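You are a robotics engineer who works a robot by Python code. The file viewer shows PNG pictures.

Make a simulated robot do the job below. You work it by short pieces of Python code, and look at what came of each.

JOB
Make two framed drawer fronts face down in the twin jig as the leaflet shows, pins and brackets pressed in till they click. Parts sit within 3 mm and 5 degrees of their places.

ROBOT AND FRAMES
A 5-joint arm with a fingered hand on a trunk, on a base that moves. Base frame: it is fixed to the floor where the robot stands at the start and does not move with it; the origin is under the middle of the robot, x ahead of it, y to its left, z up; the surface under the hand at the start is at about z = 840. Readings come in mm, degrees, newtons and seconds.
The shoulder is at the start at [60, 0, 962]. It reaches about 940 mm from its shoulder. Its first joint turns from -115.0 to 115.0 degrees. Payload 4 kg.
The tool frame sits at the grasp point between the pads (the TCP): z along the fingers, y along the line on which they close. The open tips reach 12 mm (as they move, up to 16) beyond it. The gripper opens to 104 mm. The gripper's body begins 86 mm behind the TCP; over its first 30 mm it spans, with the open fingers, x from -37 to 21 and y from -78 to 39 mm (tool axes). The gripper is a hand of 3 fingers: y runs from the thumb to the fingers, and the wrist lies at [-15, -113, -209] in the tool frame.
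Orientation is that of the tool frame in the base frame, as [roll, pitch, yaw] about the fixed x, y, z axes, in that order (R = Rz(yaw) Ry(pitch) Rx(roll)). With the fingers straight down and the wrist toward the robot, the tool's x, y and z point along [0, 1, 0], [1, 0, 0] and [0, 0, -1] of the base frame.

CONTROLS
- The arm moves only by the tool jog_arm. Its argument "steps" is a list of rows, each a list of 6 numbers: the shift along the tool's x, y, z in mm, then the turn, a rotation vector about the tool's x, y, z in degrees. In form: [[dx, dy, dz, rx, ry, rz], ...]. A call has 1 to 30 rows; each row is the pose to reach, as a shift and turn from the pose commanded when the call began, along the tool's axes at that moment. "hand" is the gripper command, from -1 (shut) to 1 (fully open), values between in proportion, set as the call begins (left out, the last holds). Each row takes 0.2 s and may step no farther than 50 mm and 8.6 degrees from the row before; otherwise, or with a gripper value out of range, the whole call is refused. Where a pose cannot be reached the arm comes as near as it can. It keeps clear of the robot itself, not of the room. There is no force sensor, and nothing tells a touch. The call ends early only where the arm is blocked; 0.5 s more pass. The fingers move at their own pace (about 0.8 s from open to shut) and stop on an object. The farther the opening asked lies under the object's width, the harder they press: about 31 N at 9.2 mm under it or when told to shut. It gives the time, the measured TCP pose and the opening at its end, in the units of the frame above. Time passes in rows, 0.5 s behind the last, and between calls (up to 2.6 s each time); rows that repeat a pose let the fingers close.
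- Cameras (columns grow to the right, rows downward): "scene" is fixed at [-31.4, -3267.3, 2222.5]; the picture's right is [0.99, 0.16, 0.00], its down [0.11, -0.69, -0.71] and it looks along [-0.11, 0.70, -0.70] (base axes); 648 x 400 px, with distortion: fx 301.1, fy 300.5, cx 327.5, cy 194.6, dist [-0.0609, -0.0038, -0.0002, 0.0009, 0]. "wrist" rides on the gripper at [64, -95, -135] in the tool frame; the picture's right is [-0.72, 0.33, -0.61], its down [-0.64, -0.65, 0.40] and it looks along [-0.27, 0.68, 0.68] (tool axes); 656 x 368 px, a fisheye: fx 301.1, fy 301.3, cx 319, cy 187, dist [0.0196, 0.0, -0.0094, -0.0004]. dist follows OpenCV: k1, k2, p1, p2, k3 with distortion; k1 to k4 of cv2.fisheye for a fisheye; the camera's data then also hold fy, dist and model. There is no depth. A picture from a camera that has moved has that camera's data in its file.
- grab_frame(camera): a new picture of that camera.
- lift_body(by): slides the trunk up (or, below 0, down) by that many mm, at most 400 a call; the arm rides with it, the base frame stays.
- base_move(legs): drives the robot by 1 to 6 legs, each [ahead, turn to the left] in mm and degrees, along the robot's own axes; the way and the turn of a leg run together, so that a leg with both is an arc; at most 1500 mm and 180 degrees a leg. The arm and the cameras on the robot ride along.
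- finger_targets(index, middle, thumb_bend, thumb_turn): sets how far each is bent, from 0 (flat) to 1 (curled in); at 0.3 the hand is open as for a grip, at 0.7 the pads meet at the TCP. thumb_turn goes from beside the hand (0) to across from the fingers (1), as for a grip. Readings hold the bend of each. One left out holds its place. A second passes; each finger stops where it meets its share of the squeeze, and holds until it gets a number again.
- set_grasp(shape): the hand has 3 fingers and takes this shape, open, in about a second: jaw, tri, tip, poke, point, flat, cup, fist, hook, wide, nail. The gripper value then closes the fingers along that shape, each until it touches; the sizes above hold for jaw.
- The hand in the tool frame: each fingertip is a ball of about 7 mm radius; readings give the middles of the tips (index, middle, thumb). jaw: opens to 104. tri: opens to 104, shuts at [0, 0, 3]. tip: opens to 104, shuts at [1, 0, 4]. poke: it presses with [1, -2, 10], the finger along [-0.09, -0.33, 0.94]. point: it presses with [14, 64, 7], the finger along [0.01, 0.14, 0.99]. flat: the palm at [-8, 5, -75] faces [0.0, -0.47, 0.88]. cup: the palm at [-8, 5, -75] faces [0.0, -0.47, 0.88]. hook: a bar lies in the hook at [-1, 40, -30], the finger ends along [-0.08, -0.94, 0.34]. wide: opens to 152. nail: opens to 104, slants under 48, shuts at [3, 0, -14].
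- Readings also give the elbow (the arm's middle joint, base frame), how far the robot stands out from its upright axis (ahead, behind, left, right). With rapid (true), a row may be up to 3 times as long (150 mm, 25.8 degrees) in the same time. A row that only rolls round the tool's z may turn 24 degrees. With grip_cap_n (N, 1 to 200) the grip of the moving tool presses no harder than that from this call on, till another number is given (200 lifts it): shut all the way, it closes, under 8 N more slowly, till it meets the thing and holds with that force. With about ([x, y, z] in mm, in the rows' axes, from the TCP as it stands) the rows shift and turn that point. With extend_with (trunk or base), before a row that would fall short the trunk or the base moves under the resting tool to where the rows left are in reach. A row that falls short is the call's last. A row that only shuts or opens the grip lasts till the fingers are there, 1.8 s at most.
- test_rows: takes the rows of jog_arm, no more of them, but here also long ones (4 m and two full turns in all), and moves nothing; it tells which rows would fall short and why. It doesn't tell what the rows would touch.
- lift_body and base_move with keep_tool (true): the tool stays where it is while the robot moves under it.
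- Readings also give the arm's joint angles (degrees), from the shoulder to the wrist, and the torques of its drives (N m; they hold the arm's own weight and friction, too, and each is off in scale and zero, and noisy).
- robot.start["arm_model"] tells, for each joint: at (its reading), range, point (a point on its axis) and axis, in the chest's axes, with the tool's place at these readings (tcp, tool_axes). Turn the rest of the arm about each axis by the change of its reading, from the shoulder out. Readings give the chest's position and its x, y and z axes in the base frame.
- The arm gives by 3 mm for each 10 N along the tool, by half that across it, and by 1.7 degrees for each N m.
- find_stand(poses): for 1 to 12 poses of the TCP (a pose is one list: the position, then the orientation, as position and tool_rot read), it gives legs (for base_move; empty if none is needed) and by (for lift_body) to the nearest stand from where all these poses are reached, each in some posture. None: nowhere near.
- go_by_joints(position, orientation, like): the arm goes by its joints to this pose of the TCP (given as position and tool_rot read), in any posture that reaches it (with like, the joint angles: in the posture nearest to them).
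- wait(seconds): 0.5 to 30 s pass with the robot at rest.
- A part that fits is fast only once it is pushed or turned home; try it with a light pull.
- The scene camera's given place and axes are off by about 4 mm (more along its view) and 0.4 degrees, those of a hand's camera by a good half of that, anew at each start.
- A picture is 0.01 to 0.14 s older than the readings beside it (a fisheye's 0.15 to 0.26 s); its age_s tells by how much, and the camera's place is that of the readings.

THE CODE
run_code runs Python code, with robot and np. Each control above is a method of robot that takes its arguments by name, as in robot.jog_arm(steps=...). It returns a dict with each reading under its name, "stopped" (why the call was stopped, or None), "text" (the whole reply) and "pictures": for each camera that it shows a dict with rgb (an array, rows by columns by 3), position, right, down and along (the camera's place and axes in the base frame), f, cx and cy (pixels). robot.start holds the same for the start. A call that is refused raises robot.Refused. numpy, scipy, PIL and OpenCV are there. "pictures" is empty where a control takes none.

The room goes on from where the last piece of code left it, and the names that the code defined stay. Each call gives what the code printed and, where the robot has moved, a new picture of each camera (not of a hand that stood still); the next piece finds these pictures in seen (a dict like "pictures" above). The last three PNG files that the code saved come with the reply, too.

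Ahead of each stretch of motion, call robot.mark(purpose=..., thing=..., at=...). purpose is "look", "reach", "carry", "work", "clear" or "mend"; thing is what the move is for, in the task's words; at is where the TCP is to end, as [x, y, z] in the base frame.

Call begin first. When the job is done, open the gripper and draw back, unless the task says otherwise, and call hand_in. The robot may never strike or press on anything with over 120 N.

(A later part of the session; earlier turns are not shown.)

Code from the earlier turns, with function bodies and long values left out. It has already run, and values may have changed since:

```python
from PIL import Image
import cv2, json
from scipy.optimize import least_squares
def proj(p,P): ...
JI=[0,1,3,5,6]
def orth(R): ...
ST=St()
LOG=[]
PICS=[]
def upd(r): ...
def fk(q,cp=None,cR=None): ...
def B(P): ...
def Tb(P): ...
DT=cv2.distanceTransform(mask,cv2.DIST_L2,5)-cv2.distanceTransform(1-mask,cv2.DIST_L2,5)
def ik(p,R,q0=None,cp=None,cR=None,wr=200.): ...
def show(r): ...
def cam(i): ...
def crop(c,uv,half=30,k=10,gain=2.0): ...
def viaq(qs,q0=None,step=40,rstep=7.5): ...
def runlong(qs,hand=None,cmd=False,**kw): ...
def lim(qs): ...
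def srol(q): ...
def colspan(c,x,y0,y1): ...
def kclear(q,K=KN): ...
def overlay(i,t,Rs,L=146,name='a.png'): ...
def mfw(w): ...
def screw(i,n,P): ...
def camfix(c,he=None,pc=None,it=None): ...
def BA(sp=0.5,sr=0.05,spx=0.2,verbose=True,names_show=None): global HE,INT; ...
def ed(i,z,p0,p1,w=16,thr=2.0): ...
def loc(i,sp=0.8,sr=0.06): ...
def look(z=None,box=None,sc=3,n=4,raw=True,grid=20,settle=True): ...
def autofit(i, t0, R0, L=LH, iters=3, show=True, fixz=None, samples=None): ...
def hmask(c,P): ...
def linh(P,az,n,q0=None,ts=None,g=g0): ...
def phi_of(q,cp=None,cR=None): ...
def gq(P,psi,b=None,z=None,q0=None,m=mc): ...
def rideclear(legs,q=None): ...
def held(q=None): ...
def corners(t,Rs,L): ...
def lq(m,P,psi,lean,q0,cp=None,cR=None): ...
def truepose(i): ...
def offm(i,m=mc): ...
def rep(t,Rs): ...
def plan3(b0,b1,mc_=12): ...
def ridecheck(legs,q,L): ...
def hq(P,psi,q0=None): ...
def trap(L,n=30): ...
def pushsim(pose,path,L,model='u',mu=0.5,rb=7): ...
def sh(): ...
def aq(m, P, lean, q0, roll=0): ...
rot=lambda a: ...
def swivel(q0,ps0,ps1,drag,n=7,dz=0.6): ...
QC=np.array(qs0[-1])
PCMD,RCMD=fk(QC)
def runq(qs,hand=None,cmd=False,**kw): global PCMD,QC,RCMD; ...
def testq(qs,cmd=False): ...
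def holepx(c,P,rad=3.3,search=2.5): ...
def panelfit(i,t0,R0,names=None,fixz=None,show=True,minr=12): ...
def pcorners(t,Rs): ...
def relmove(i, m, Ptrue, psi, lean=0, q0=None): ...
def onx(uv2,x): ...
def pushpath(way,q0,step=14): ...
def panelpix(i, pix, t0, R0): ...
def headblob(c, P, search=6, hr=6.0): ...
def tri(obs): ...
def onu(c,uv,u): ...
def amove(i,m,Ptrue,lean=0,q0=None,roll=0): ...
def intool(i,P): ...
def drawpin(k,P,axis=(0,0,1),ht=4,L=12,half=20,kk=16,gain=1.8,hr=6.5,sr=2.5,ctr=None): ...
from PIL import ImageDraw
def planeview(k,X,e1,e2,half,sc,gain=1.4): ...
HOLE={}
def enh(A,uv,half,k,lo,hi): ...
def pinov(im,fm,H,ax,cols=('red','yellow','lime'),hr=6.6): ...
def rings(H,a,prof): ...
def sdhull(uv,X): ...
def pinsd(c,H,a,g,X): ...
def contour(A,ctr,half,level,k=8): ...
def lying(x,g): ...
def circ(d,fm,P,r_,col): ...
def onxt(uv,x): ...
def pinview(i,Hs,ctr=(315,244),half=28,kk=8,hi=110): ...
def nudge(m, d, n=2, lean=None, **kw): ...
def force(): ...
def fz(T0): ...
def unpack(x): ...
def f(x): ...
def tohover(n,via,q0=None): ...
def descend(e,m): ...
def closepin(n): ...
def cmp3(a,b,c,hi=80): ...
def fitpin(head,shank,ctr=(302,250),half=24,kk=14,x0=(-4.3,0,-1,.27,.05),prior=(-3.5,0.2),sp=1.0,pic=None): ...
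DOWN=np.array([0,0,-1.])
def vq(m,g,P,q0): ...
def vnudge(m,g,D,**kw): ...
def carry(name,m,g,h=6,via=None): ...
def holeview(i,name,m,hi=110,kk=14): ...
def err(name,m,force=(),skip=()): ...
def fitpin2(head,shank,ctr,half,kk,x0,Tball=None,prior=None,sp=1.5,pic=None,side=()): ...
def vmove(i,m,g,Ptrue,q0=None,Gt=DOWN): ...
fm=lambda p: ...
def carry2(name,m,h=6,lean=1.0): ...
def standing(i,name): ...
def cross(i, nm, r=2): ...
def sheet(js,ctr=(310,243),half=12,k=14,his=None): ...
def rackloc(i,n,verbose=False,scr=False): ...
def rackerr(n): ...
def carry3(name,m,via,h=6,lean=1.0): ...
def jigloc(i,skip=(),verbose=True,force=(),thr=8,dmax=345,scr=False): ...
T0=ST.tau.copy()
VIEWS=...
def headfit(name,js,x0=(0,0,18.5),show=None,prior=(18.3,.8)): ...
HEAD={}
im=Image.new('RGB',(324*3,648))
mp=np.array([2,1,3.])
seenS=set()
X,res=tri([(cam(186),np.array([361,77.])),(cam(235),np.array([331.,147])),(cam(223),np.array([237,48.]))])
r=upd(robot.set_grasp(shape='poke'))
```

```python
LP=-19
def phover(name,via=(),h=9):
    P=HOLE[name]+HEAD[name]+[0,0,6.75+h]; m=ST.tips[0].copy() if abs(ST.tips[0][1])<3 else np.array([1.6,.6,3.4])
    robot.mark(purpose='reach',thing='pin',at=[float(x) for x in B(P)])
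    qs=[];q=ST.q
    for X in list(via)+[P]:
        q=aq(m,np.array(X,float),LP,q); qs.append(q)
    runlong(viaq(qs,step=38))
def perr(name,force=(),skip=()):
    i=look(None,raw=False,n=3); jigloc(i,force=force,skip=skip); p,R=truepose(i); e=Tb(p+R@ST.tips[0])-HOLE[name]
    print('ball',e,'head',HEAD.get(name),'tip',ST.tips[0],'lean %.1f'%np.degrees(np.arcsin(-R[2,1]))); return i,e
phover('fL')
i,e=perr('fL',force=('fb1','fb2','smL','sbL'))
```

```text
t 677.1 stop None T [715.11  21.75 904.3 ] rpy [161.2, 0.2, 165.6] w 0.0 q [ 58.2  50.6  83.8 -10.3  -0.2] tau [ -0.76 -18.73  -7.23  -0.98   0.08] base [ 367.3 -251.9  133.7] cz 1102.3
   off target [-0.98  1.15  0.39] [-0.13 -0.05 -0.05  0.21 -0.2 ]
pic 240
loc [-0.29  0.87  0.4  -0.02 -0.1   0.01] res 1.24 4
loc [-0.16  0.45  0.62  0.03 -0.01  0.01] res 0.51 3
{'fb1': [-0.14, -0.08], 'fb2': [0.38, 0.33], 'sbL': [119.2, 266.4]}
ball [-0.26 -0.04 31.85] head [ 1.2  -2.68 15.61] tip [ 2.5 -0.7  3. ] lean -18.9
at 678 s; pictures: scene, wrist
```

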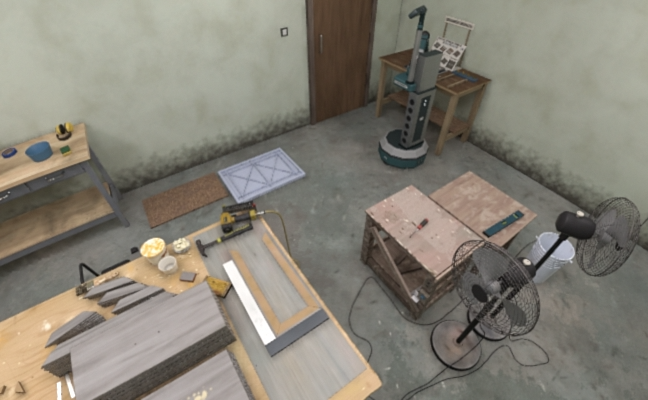

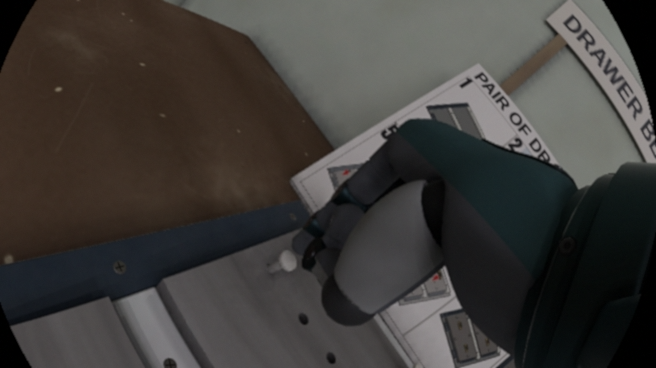

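```python
def press(name,e,zend=-8,k=1.0,off=(0.7,0.5)):
    global T0
    h=HEAD[name]; zc=h[2]+6.75; T0=ST.tau.copy(); m=ST.tips[0].copy()
    robot.mark(purpose='work',thing='pin',at=[float(x) for x in B(HOLE[name]+[0,0,10])])
    Z=np.array([zc+3,zc-1,zc-4.5,zc-8,zc-11.5]); Z=np.r_[Z,np.linspace(Z[-1],zend,5)[1:]]
    D=[]
    for z in Z:
        a=np.clip((z-9)/(zc-1-9),0,1); b=np.clip((12-z)/18,0,1)
        D.append(np.r_[h[:2]*k*a+np.array(off)*b,z]-e)
    nudge(m,D,lean=LP); print('force',fz(T0))
press('fL',e)
i,e=perr('fL',force=('fb1','fb2','sbL')); print(fz(T0))
```

```text
t 679.7 stop None T [716.8  22.2 880.3] rpy [160.2, 0.1, 165.5] w 0.0 q [ 58.2  54.2  82.6 -13.4  -0.1] tau [-0.98 -3.95  3.64  3.07 -0.19] base [ 367.3 -251.9  133.7] cz 1101.4
   off target [ 0.35  1.87 13.47] [-0.13 -1.17  0.17  0.41 -0.1 ]
force [ 3.9  2.  19.4]
pic 241
loc [1.31 0.83 0.62 0.04 0.27 0.52] res 0.85 3
loc [1.27 0.91 0.51 0.05 0.24 0.49] res 0.93 3
{'fb2': [0.05, -0.18], 'smL': [0.2, 0.3], 'sbL': [129.3, 245.4]}
ball [1.9  1.26 6.6 ] head [ 1.2  -2.68 15.61] tip [ 2.5 -0.7  3. ] lean -19.8
[ 2.8  1.4 20.1]
at 680 s; pictures: scene, wrist
```

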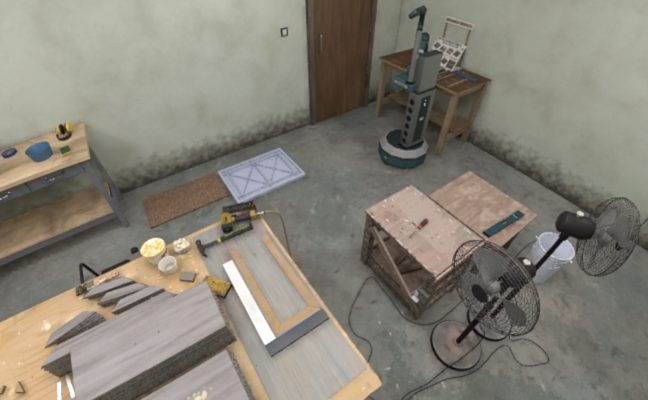

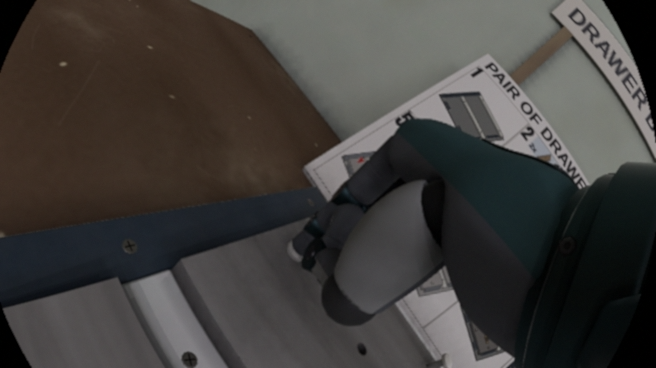

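```python
def pnext(prev,name,h=9,zt=40):
    p,R=fk(ST.q); P0=Tb(p+R@ST.tips[0]); P1=HOLE[name]+HEAD[name]; d=P1-P0; d[2]=0; d/=np.linalg.norm(d); z0=HOLE[name][2]
    phover(name,via=[[P0[0],P0[1],z0+18],np.r_[(P0+d*22)[:2],z0+zt-4],np.r_[(P1-d*20)[:2],z0+zt]],h=h)
def seated(i,names,hs=(3,)):
    im=Image.new('RGB',(448*len(names),448)); c=cam(i)
    for k,n in enumerate(names):
        t,fm=crop(c,proj(c,B(HOLE[n]+[0,0,3])),16,14,1.7); d=ImageDraw.Draw(t)
        for h,col in ((3,'red'),(0,'cyan')):
            for x in fm(proj(c,rings(B(HOLE[n]+[0,0,h]),DOWN,[(6.65,0)]))): d.ellipse([x[0]-1.2,x[1]-1.2,x[0]+1.2,x[1]+1.2],fill=col)
        im.paste(t,(448*k,0))
    im.save('a.png')
pnext('fL','fF')
i,e=perr('fF'); seated(i,['fL','fN'])
```

```text
t 681.9 stop None T [ 771.21 -108.75  894.5 ] rpy [161.4, 0.3, 154.7] w 0.0 q [ 69.2  50.6  85.8 -12.   -0.4] tau [  2.61 -15.32  -4.08   0.29  -0.21] base [ 367.2 -251.8  133.7] cz 1101.7
   off target [  0.14   2.45 -10.01] [-0.08  0.89 -0.11 -0.5  -0.4 ]
pic 242
loc [ 0.18  1.71 -0.51 -0.14  0.04  0.01] res 0.13 3
loc [ 0.17  1.7  -0.5  -0.14  0.04  0.01] res 0.13 3
{'fb1': [0.05, -0.05], 'fb2': [-0.08, 0.01], 'sfL': [0.14, 0.11]}
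ball [ 6.12 -1.25 19.17] head [ 0.79 -2.1  15.04] tip [1.5 1.4 3.8] lean -18.4
at 683 s; pictures: scene, wrist, a.png
```

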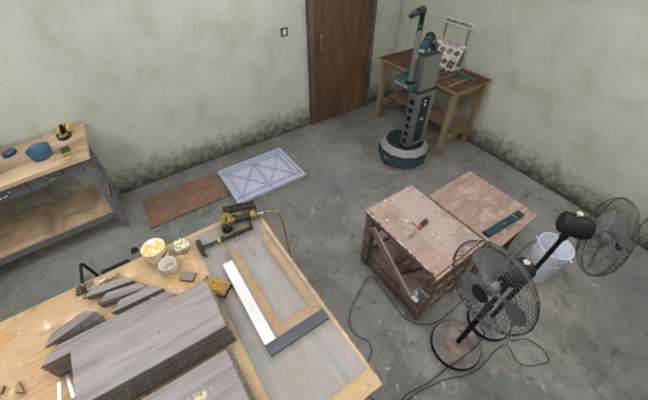

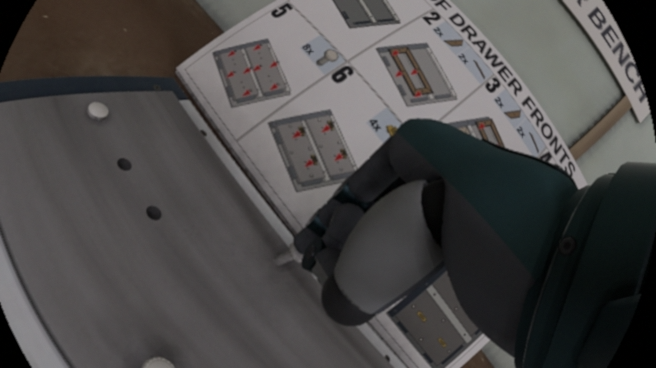

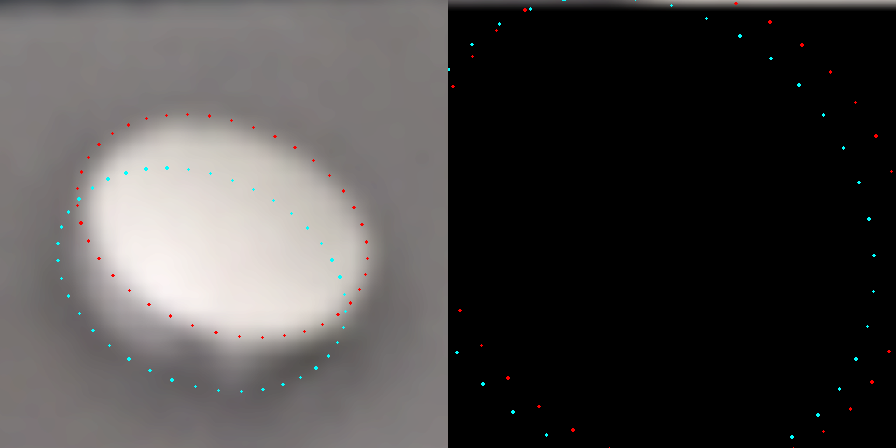

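```python
c241=PICS[241]; qm=c241['q']; 
Lg=[L for L in LOG if np.allclose(np.array(L['joint angles'])[JI],qm)][-1]; cp_old=np.array(Lg['chest position'],float); cR_old=orth(np.array(Lg['chest axes']).T)
pm,Rm=fk(qm,cp_old,cR_old); pc,Rc=fk(qm-np.array([-0.13,-1.17,0.17,0.41,-0.1]),cp_old+[0,0,.9],cR_old); pc=pm-B([0.35,1.87,13.47])
PCMD,RCMD=pc+Rc@Rm.T@(PCMD-pm),Rc@Rm.T@RCMD
QC=ik(PCMD,RCMD,QC)[0]; print('cmd',Tb(PCMD),QC,'meas',Tb(fk(ST.q)[0]),ST.q, 'resid',Tb(fk(QC)[0]-PCMD))
c=cam(242); t,fm=crop(c,(295,255),28,12,2.0); t2=t.copy(); d=ImageDraw.Draw(t2)
for x in fm(proj(c,rings(B(HOLE['fF']),DOWN,[(3.25,0)]))): d.ellipse([x[0]-1.2,x[1]-1.2,x[0]+1.2,x[1]+1.2],fill='cyan')
for x in fm(proj(c,rings(B(HOLE['fF']+HEAD['fF']),DOWN,[(6.65,0)]))): d.ellipse([x[0]-1.2,x[1]-1.2,x[0]+1.2,x[1]+1.2],fill='red')
im=Image.new('RGB',(1344,672)); im.paste(t,(0,0)); im.paste(t2,(672,0)); im.save('a.png')
print(fz(np.array([-0.6,-18.5,-7.2,-0.95,.07])))
```

```text
cmd [ 770.29 -111.65  891.75] [ 69.46  50.68  86.22 -12.29   0.01] meas [ 771.9  -110.58  893.78] [ 69.4  50.7  85.8 -12.   -0.5] resid [-0.  0. -0.]
[1.  1.6 2.4]
at 683 s; pictures: a.png
```

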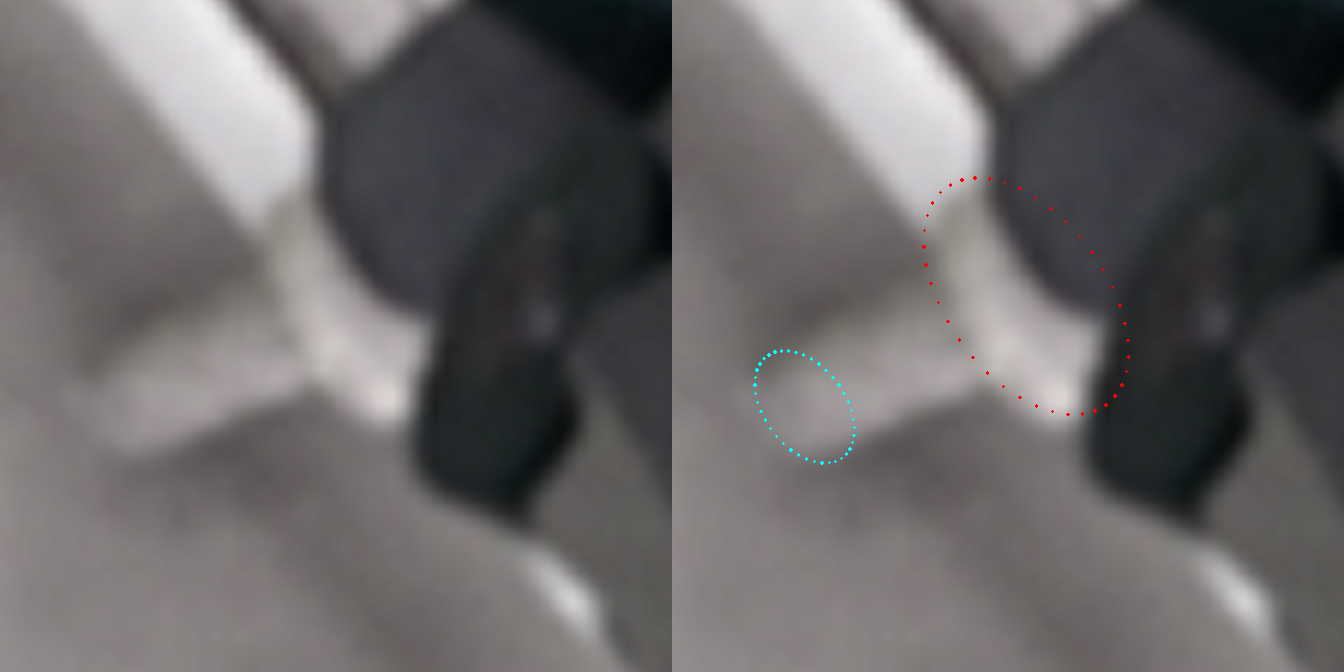

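```python
robot.mark(purpose='mend',thing='pin',at=[float(x) for x in B(HOLE['fF']+[1,-2,28])])
nudge(ST.tips[0].copy(),[[0,0,6],[-2.7,0.3,10]],lean=LP)
i,e=perr('fF')
```

```text
t 683.4 stop None T [ 769.65 -108.49  901.8 ] rpy [161.0, 0.1, 154.5] w 0.0 q [ 69.3  49.4  87.  -12.4  -0.2] tau [ -0.84 -18.78  -7.3   -0.99   0.1 ] base [ 367.3 -251.9  133.7] cz 1101.5
   off target [1.63 1.46 0.25] [-0.06  0.19 -0.5   0.3  -0.21]
pic 243
loc [ 0.83  1.63 -1.81 -0.08 -0.   -0.01] res 0.07 3
loc [ 0.81  1.61 -1.79 -0.08 -0.   -0.01] res 0.07 3
{'fb1': [0.04, 0.01], 'fb2': [-0.04, -0.02], 'sfL': [0.06, 0.06]}
ball [-1.36  0.08 27.6 ] head [ 0.79 -2.1  15.04] tip [ 3.8 -1.9  2. ] lean -18.9
at 684 s; pictures: scene, wrist
```

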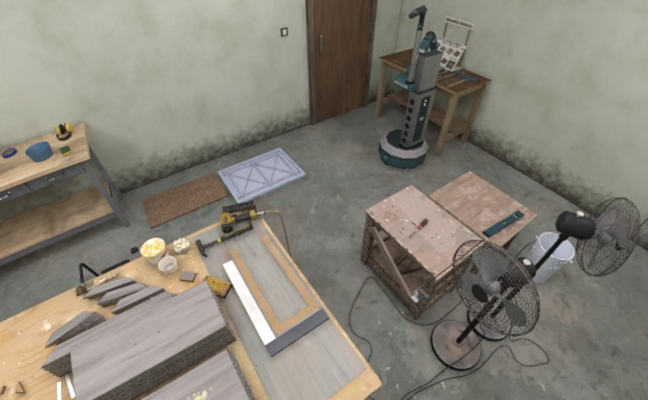

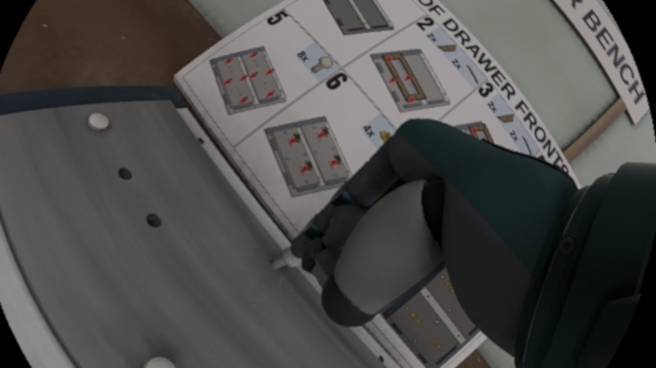

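```python
press('fF',e,zend=-10,off=(-.5,0))
i,e=perr('fF'); print(fz(T0))
```

```text
t 685.9 stop None T [ 770.49 -108.33  880.6 ] rpy [160.0, -0.1, 154.5] w 0.0 q [ 69.2  52.5  86.1 -15.4   0. ] tau [-1.5  -1.34  3.47  3.09 -0.23] base [ 367.3 -251.9  133.7] cz 1102.3
   off target [ 0.57  2.94 17.84] [-0.19 -1.22 -0.14  0.58 -0.01]
force [-0.4 -1.3 24.2]
pic 244
loc [ 1.97  1.81 -2.28 -0.12  0.07  0.12] res 0.19 3
loc [ 1.92  1.76 -2.25 -0.12  0.06  0.11] res 0.17 3
{'fb1': [-0.04, -0.04], 'fb2': [-0.01, 0.03], 'sfL': [0.16, 0.01]}
ball [ 1.06 -0.79  6.58] head [ 0.79 -2.1  15.04] tip [ 1.4 -1.1  2.1] lean -19.9
[ 0.5  0.3 23.4]
at 686 s; pictures: scene, wrist
```

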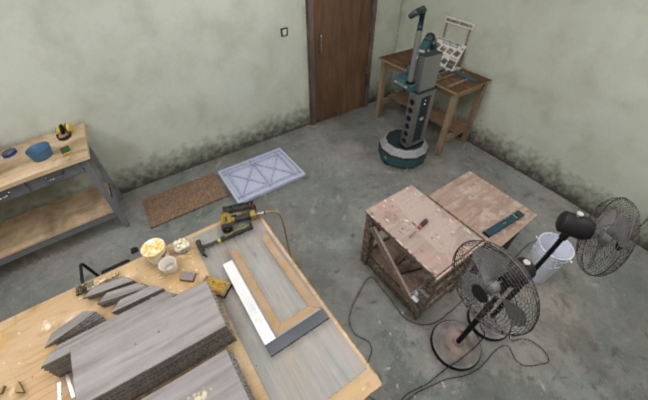

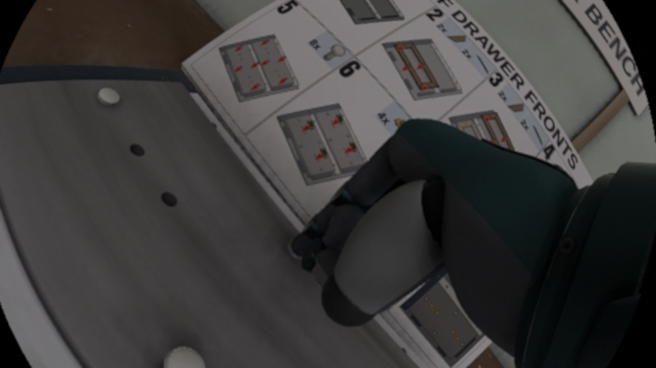

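```python
MPK=np.array([2.6,-.8,2.8])
def phover(name,via=(),h=9):
    P=HOLE[name]+HEAD[name]+[0,0,6.75+h]; m=MPK
    robot.mark(purpose='reach',thing='pin',at=[float(x) for x in B(P)])
    qs=[];q=QC
    for X in list(via)+[P]:
        q=aq(m,np.array(X,float),LP,q); qs.append(q)
    runlong(viaq(qs,QC,step=34),cmd=True)
def pnext(prev,name,h=9,zt=40):
    p,R=fk(QC); P0=Tb(p+R@MPK); P1=HOLE[name]+HEAD[name]; d=P1-P0; d[2]=0; d/=np.linalg.norm(d); z0=HOLE[name][2]
    phover(name,via=[[P0[0],P0[1],z0+16],np.r_[(P0+d*18)[:2],z0+zt-5],np.r_[(P1-d*18)[:2],z0+zt]],h=h)
pnext('fF','fN')
i,e=perr('fN'); seated(i,['fL','fF'])
```

```text
t 688.1 stop None T [ 664.54 -107.92  907.9 ] rpy [161.1, 0.4, 158.1] w 0.0 q [ 65.8  37.4 110.2 -23.7  -0.4] tau [ -1.21 -16.12  -5.65  -0.97   0.14] base [ 367.3 -251.9  133.7] cz 1102.0
   off target [1.46 2.17 2.54] [-0.07 -0.7   0.41  0.02 -0.4 ]
pic 245
loc [ 0.91  1.74  0.77 -0.17  0.07 -0.05] res 0.62 5
loc [ 0.91  1.74  0.77 -0.17  0.07 -0.05] res 0.62 5
{'fb1': [0.07, -0.25], 'fb2': [0.03, 0.1], 'nb1': [0.26, -0.17], 'nb2': [-0.11, 0.03], 'smL': [0.09, 0.53]}
ball [ 4.65  1.43 34.59] head [ 2.05 -1.15 16.13] tip [1.8 0.9 3.1] lean -18.7
at 689 s; pictures: scene, wrist, a.png
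```

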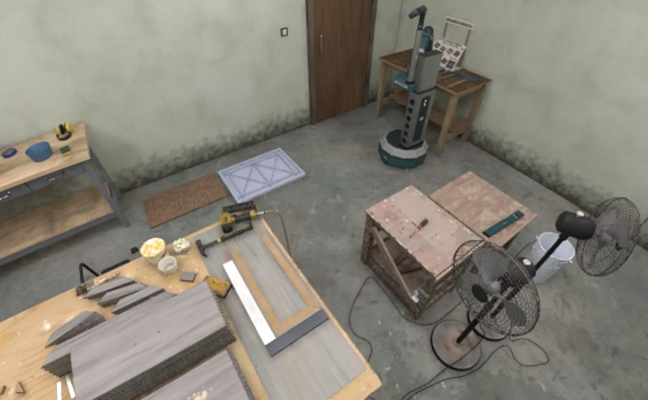

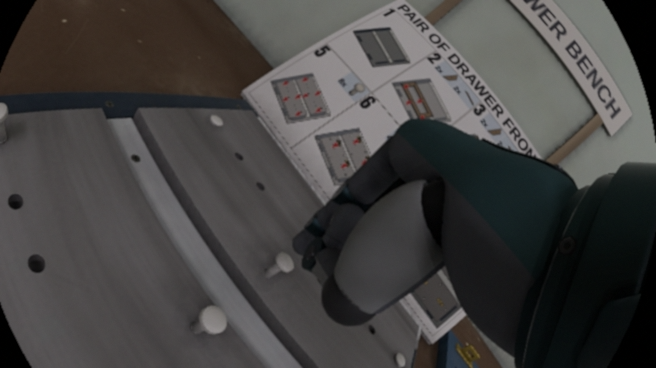

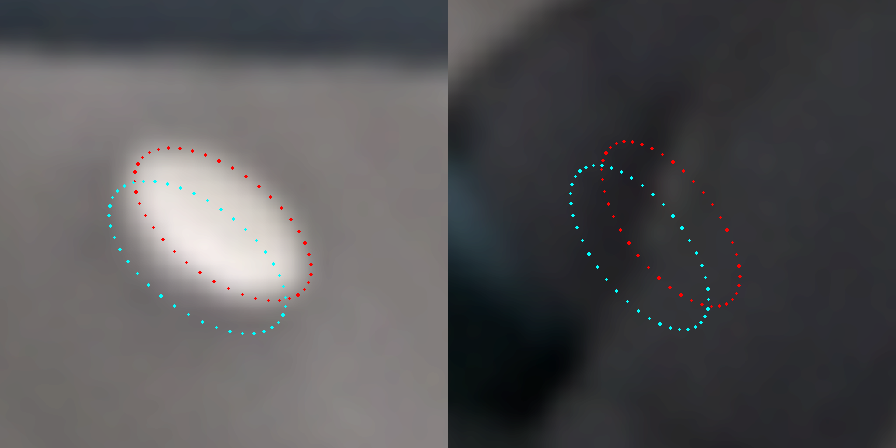

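```python
press('fN',e,zend=-8,off=(0,0))
i,e=perr('fN'); print(fz(T0))
```

```text
t 690.7 stop None T [ 662.4 -106.4  880. ] rpy [159.9, 0.1, 158.1] w 0.0 q [ 65.6  41.8 109.8 -28.6  -0.1] tau [-1.37  2.32  6.32  4.37 -0.28] base [ 367.3 -251.9  133.7] cz 1102.2
   off target [ 1.21  2.81 18.75] [-0.22 -1.73  0.05  0.69 -0.1 ]
force [ 5.3  1.3 25.6]
pic 246
loc [ 0.37  1.6  -0.39 -0.16 -0.03  0.14] res 0.77 5
loc [ 0.37  1.6  -0.39 -0.16 -0.03  0.14] res 0.79 5
{'fb1': [0.12, -0.32], 'fb2': [-0.04, 0.06], 'nb1': [0.36, -0.08], 'nb2': [-0.09, -0.0], 'smL': [0.01, 0.49]}
ball [3.78 1.98 5.06] head [ 2.05 -1.15 16.13] tip [ 1.8 -0.2  3.8] lean -20.0
[ 4.7  0.7 26.6]
at 691 s; pictures: scene, wrist
```

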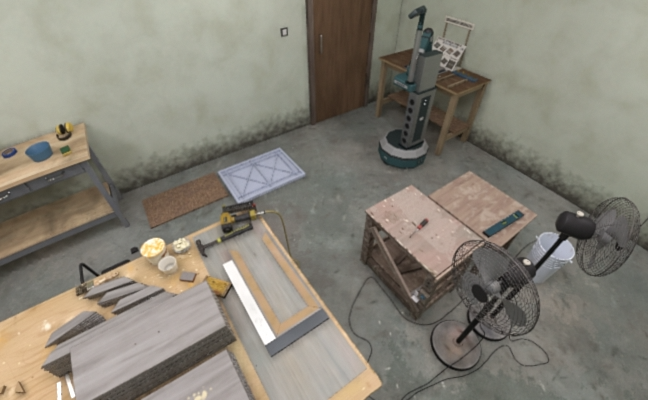

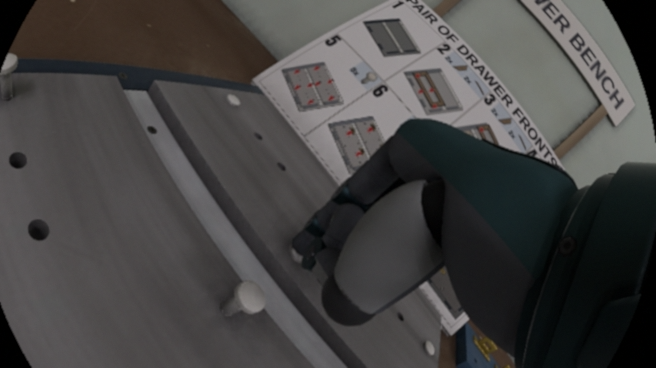

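```python
x,t=headfit('nF',[212,216,217,245,246],x0=HEAD['nF'],prior=(16.5,2)); print(x); HEAD['nF']=x
pnext('fN','nF')
i,e=perr('nF'); seated(i,['fN','fF'])
```

```text
[ 0.04 -1.6  18.17]
t 692.7 stop None T [ 594.13 -109.57  908.9 ] rpy [161.5, 0.3, 160.8] w 0.0 q [ 63.   31.1 122.8 -29.5  -0.4] tau [ -1.02 -13.43  -5.46  -0.98   0.13] base [ 367.3 -251.9  133.7] cz 1101.6
   off target [0.54 0.98 0.62] [-0.18 -0.6   0.17  0.67 -0.4 ]
pic 247
loc [ 0.45  0.82 -0.97  0.05 -0.19  0.11] res 0.25 5
loc [ 0.45  0.82 -0.97  0.05 -0.19  0.11] res 0.25 5
{'fb1': [-0.06, -0.23], 'fb2': [-0.15, -0.09], 'nb1': [0.03, 0.04], 'nb2': [0.02, -0.03], 'smL': [-0.02, 0.28]}
ball [ 3.64  1.04 35.21] head [ 0.04 -1.6  18.17] tip [2.4 1.2 2.8] lean -18.7
at 693 s; pictures: scene, wrist, a.png
```

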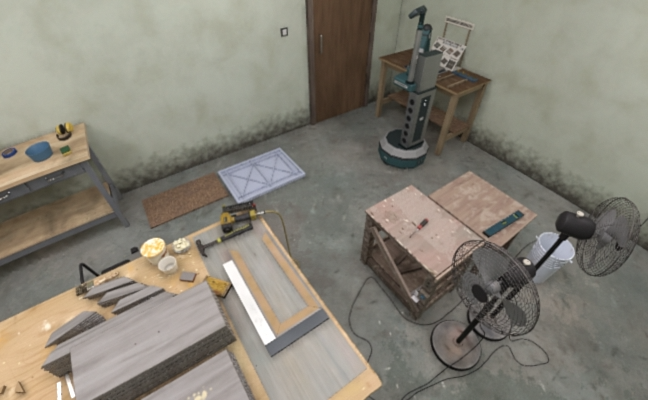

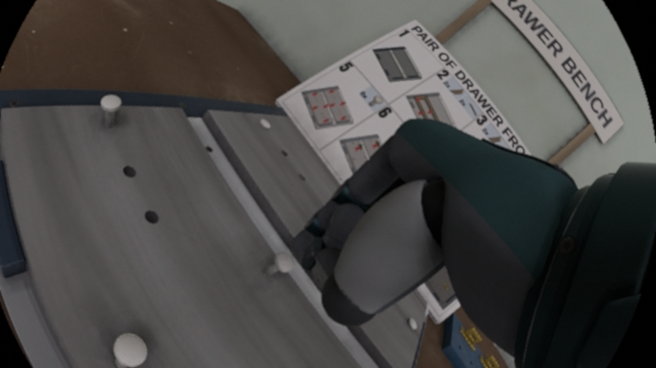

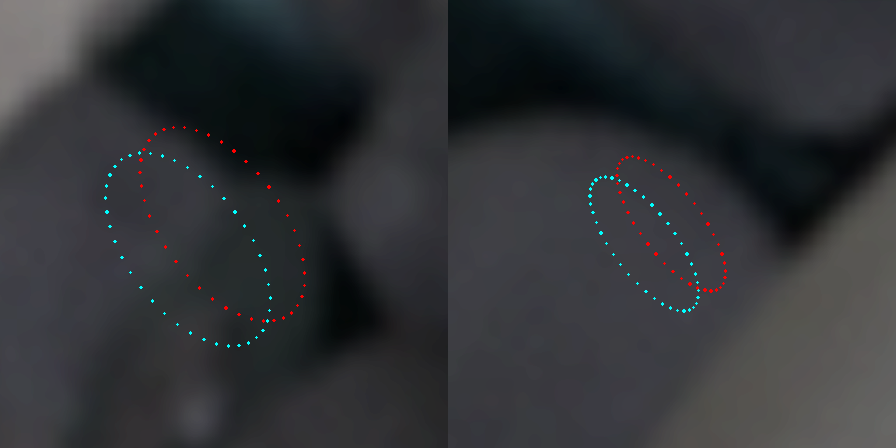

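```python
press('nF',e,zend=-7,off=(-2,-1))
i,e=perr('nF'); print(fz(T0))
x,t=headfit('nL',[205,212,216,217,247,248],x0=HEAD['nL'],prior=(18,2)); print(x); HEAD['nL']=x
x,t2=headfit('nN',[186,189,191,247],x0=HEAD['nN'],prior=(17.5,2)); print(x); HEAD['nN']=x
im=Image.new('RGB',(648,324)); im.paste(t,(0,0)); im.paste(t2,(324,0)); im.save('a.png')
```

```text
t 695.4 stop None T [ 591.2  -107.86  878.6 ] rpy [160.1, 0.1, 160.8] w 0.0 q [ 63.   36.3 122.8 -35.9  -0.1] tau [-1.7   0.47  3.93  3.6  -0.2 ] base [ 367.3 -251.9  133.7] cz 1103.3
   off target [ 0.94  1.54 16.16] [-0.1  -2.21  0.69  0.59 -0.08]
force [ 3.2 -0.4 23.7]
pic 248
loc [ 0.94  1.9  -1.2  -0.07 -0.09  0.04] res 0.4 5
loc [ 0.93  1.88 -1.19 -0.07 -0.09  0.04] res 0.39 5
{'fb1': [-0.34, -0.34], 'fb2': [-0.43, 0.08], 'nb1': [-0.11, -0.04], 'nb2': [0.02, -0.01], 'smL': [0.79, 0.42]}
ball [2.99 1.03 3.95] head [ 0.04 -1.6  18.17] tip [2.6 2.7 4.2] lean -20.2
[ 4.7  1.5 25.6]
[-4.74  2.04 18.24]
[ 2.07  2.3  18.13]
at 696 s; pictures: scene, wrist, a.png
```

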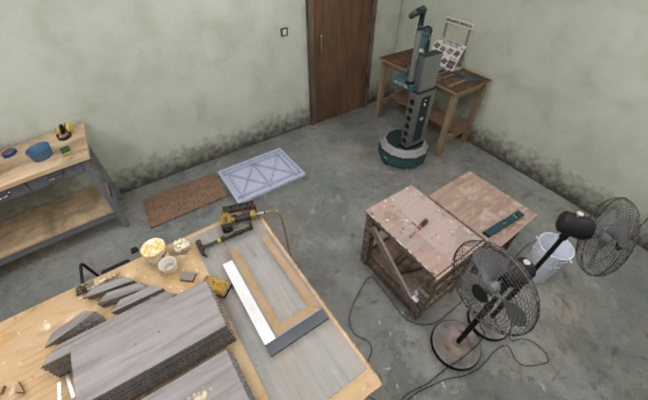

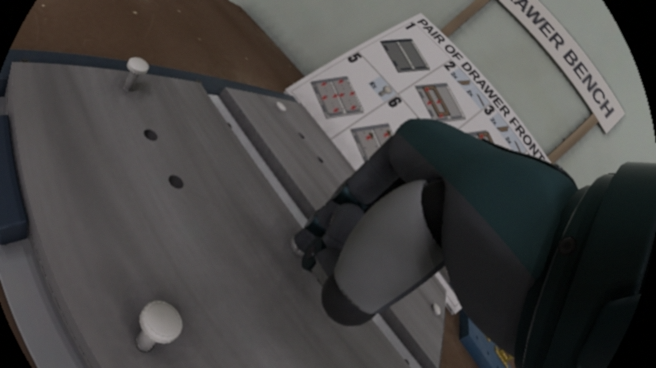

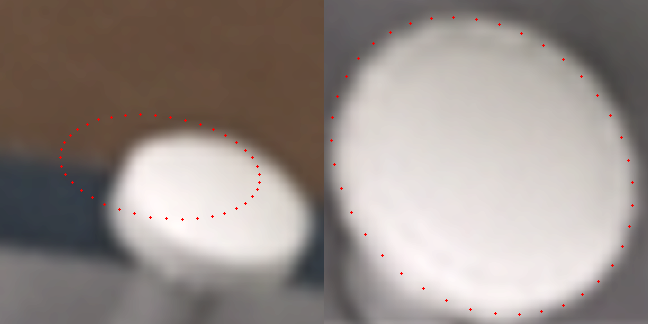

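```python
x,t=headfit('nL',[248],x0=(1,0,18),prior=(18.3,.3)); print(x); HEAD['nL']=x
pnext('nF','nL',h=10,zt=42)
i,e=perr('nL',force=('nb1','nb2','snL'))
x,t2=headfit('nL',[248,i],x0=HEAD['nL'],prior=(18,2)); print(x); HEAD['nL']=x
im=Image.new('RGB',(648,324)); im.paste(t,(0,0)); im.paste(t2,(324,0)); im.save('a.png')
```

```text
[-0.7   0.02 18.25]
t 697.8 stop None T [538.35  23.26 908.5 ] rpy [161.3, 0.3, 174.5] w 0.0 q [ 49.3  33.8 116.8 -26.3  -0.3] tau [ -0.93 -14.88  -5.19  -1.02   0.06] base [ 367.3 -251.9  133.7] cz 1101.3
   off target [0.94 0.88 0.94] [-0.02 -0.06 -0.42  0.79 -0.3 ]
pic 249
loc [ 1.84  1.33 -1.93 -0.02 -0.12  0.16] res 0.13 2
loc [ 1.87  1.39 -1.95 -0.02 -0.11  0.13] res 0.11 2
{'nb1': [-0.07, -0.06], 'snL': [161.7, 244.7]}
ball [ 1.5   3.85 34.96] head [-0.7   0.02 18.25] tip [3.3 0.8 3.5] lean -18.6
[-1.58 -0.25 18.3 ]
at 698 s; pictures: scene, wrist, a.png
```

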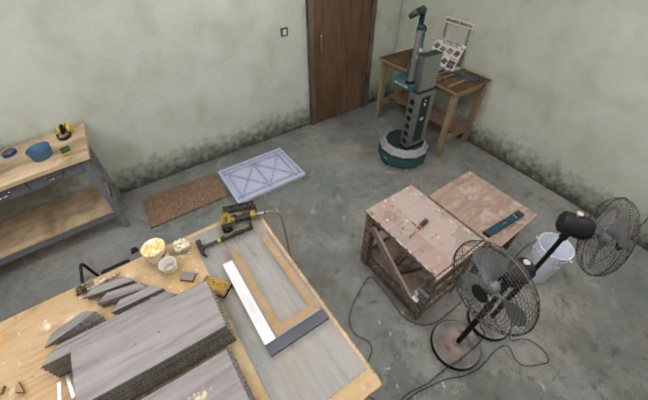

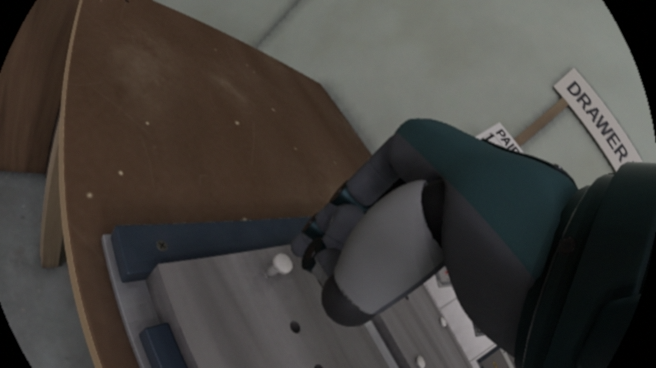

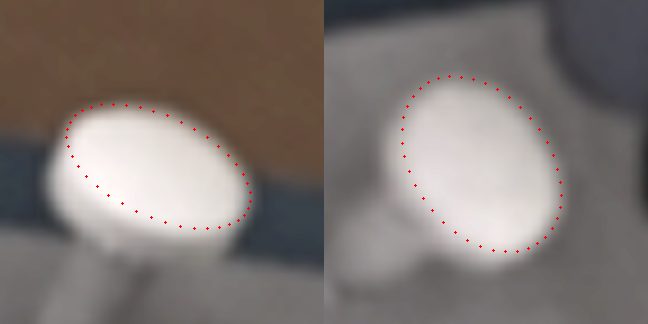

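```python
HEAD['nL']=np.array([-1.2,0,18.3])
press('nL',e,zend=-7,off=(-1.5,-1.5))
i,e=perr('nL',force=('nb1','snL')); print(fz(T0)); seated(249,['fN','fF'])
```

```text
t 700.5 stop None T [535.73  19.68 881.9 ] rpy [160.1, 0.1, 174.5] w 0.0 q [ 49.4  38.2 117.3 -32.3  -0.2] tau [ 0.38  0.08  4.45  3.8  -0.37] base [ 367.3 -251.9  133.7] cz 1101.5
   off target [ 0.1   3.25 13.58] [-0.13 -1.3  -0.04  0.55 -0.2 ]
force [ 1.3  3.7 24.2]
pic 250
loc [ 1.3   4.11 -2.94 -0.04 -0.41  0.86] res 0.22 2
loc [ 1.55  4.67 -3.54 -0.04 -0.45  0.99] res 0.22 2
{'nb1': [-0.0, -0.62], 'snL': [182.7, 214.2]}
ball [4.05 4.25 5.24] head [-1.2  0.  18.3] tip [2.4 2.5 2.7] lean -20.0
[ 2.3  2.6 22.8]
at 701 s; pictures: scene, wrist, a.png
```

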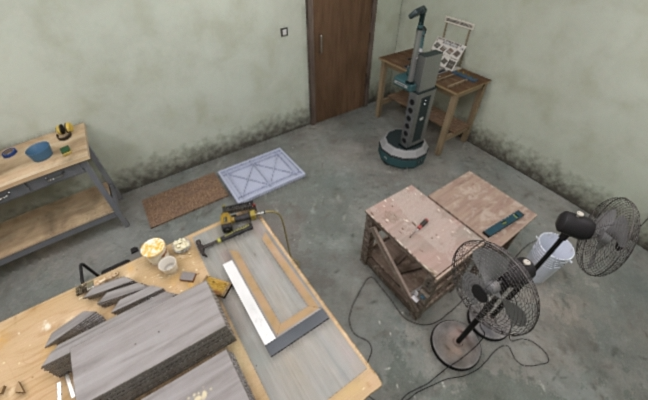

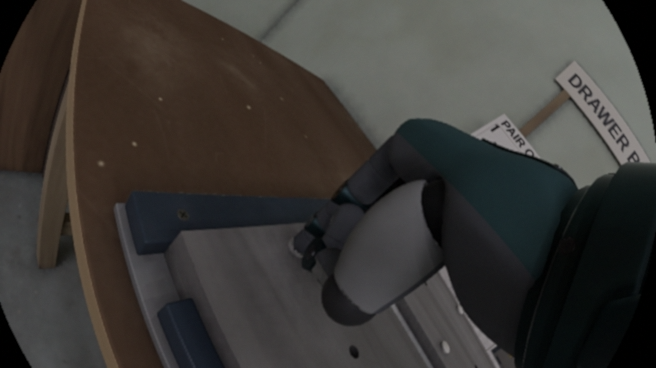

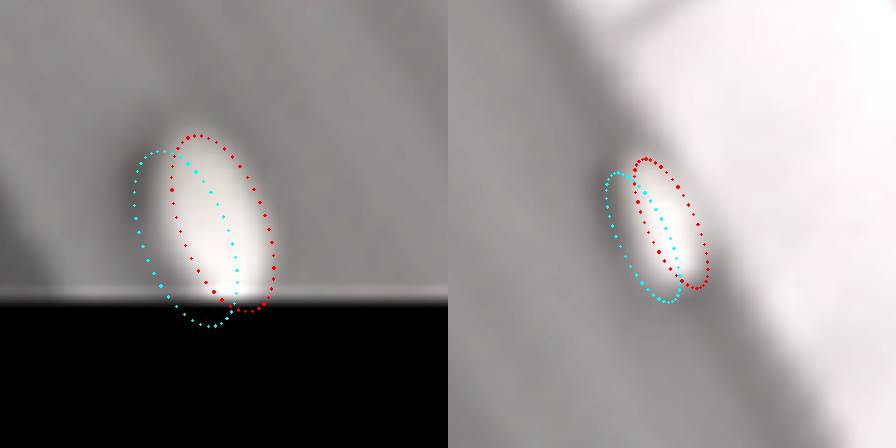

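```python
pnext('nL','nN',h=10,zt=42)
i,e=perr('nN',force=('snL',))
x,t2=headfit('nN',[i],x0=HEAD['nN'],prior=(18.3,.3)); print(x); HEAD['nN']=x
seated(i,['nL','nF']); im=Image.new('RGB',(1220,448)); im.paste(Image.open('a.png'),(0,0)); im.paste(t2,(896,0)); im.save('a.png')
```

```text
t 702.9 stop None T [ 486.13 -104.67  911.3 ] rpy [161.2, 0.2, 166.8] w 0.0 q [ 57.   22.6 140.2 -38.6  -0.2] tau [ -0.36 -10.46  -4.56  -0.97   0.04] base [ 367.2 -251.9  133.7] cz 1101.2
   off target [ 0.08 -0.75  1.92] [-0.07 -0.68  0.14  0.65 -0.2 ]
pic 251
loc [ 0.82  1.43 -1.44 -0.01 -0.01 -0.01] res 0.28 3
loc [ 0.77  1.3  -1.33 -0.    0.01 -0.02] res 0.27 3
{'nb1': [0.22, -0.2], 'nb2': [-0.05, 0.14], 'snL': [160.2, 108.0]}
ball [ 3.64  4.27 36.37] head [ 2.07  2.3  18.13] tip [ 3.3 -0.4  3.4] lean -18.7
[-0.58  1.55 19.69]
at 703 s; pictures: scene, wrist, a.png
```

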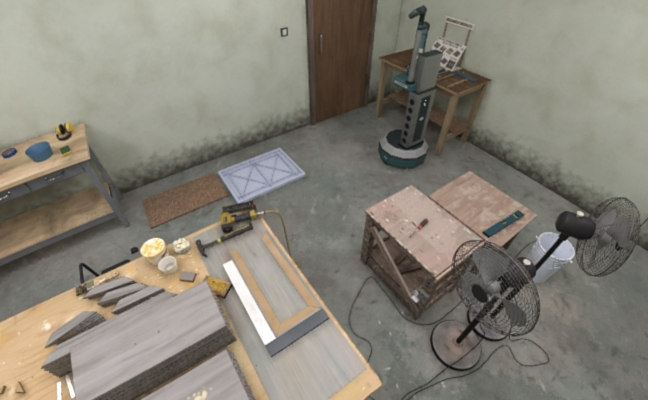

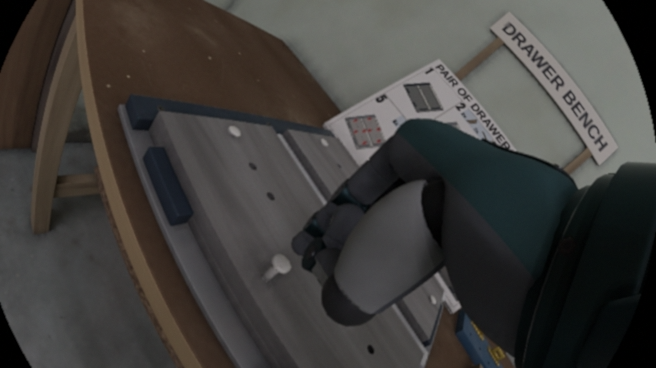

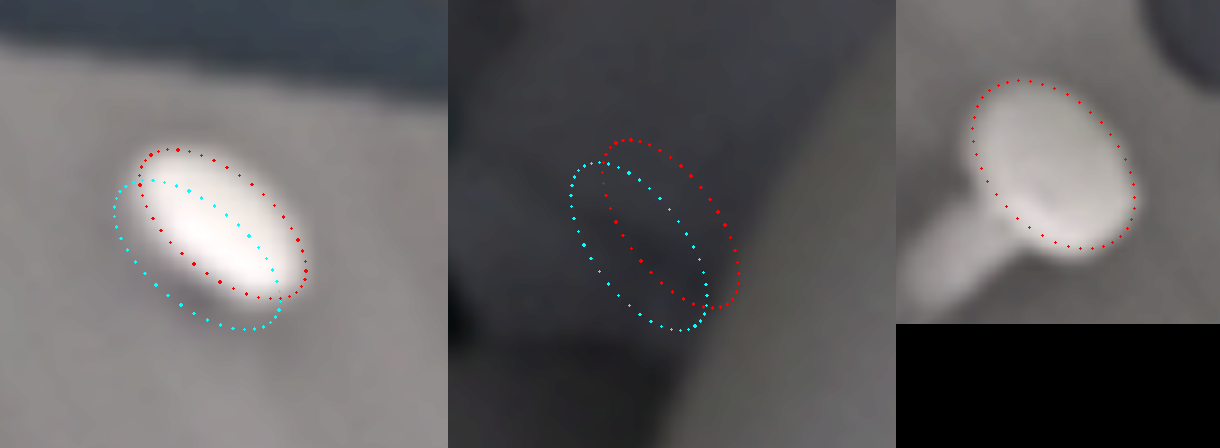

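```python
HEAD['nN']=np.array([0.2,1.2,18.5])
press('nN',e,zend=-6,off=(-2,-1.5))
i,e=perr('nN',force=('snL',)); print(fz(T0))
```

```text
t 705.6 stop None T [ 481.98 -110.26  881.3 ] rpy [159.9, 0.1, 166.6] w 0.0 q [ 57.1  29.  140.9 -47.   -0.1] tau [-0.92  3.25  4.08  4.49 -0.35] base [ 367.3 -251.9  133.7] cz 1102.7
   off target [-1.78  1.72 16.95] [-0.19 -2.33  0.72  0.51 -0.1 ]
force [ 0.1 -0.3 30.8]
pic 252
loc [ 0.34  3.04 -0.52  0.02  0.04 -0.02] res 0.19 3
loc [ 0.36  3.08 -0.51  0.03  0.07 -0.04] res 0.21 3
{'nb1': [0.17, -0.12], 'nb2': [0.01, 0.11], 'snL': [176.8, 81.1]}
ball [ 2.26 -0.27  6.87] head [ 0.2  1.2 18.5] tip [1.5 1.8 3.6] lean -20.2
[ 0.6  0.5 30.3]
at 706 s; pictures: scene, wrist
```

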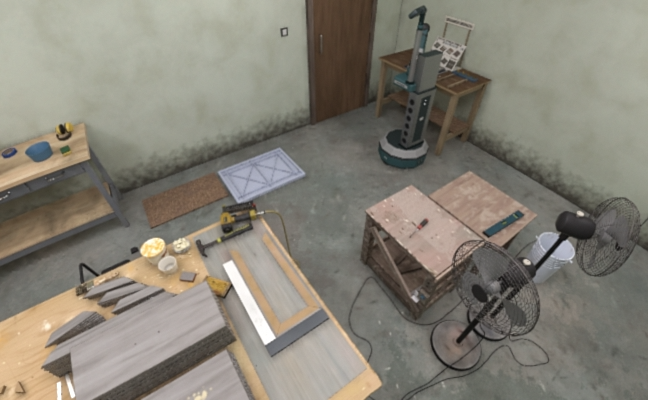

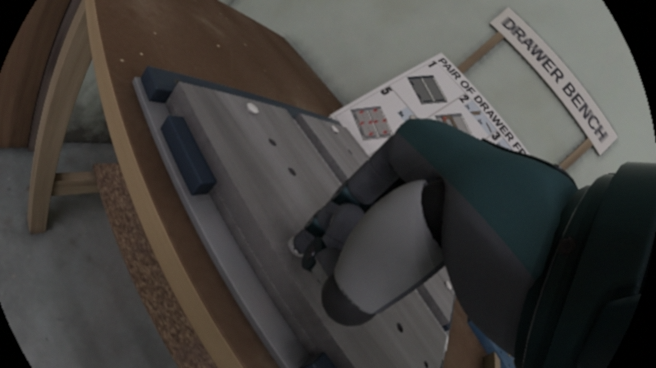

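```python
LY=np.array([588.2,-340.6,36.])
robot.mark(purpose='mend',thing='pin',at=[float(x) for x in B([581,-330,882])])
p,R=fk(QC); P0=Tb(p+R@MPK); qs=[];q=QC
for X in [[P0[0],P0[1],888],[492,-130,905],[560,-280,908],[581,-332,884]]:
    q=aq(MPK,np.array(X,float),LP,q); qs.append(q)
runlong(viaq(qs,QC,step=36),cmd=True)
i=look(None,raw=True); jigloc(i)
p,R=truepose(i); print(Tb(p+R@ST.tips[0]),ST.tips[0]); print(proj(cam(i),B([588.2,-340.6,847.9])))
```

```text
t 708.7 stop None T [ 584.32 -333.08  890.  ] rpy [161.2, 0.1, 137.6] w 0.0 q [ 86.2  28.  137.1 -40.8  -0.1] tau [ -0.23 -12.12  -3.66  -1.14   0.04] base [ 367.2 -251.9  133.7] cz 1102.2
   off target [1.19 1.92 2.45] [-0.15 -0.82  0.1   0.91 -0.1 ]
pic 253
loc [-0.21  0.25 -1.37  0.02  0.09  0.01] res 0.42 6
loc [-0.22  0.25 -1.35  0.02  0.09  0.  ] res 0.42 6
{'fb3': [0.04, -0.13], 'fb4': [-0.4, -0.05], 'nR': [-0.0, -0.02], 'nb3': [-0.0, -0.03], 'nb4': [-0.05, 0.01], 'smR': [0.48, 0.25]}
[ 584.64 -330.08  886.61] [2.8 0.4 2.3]
[278.11 277.17]
at 709 s; pictures: scene, wrist, a.png
```

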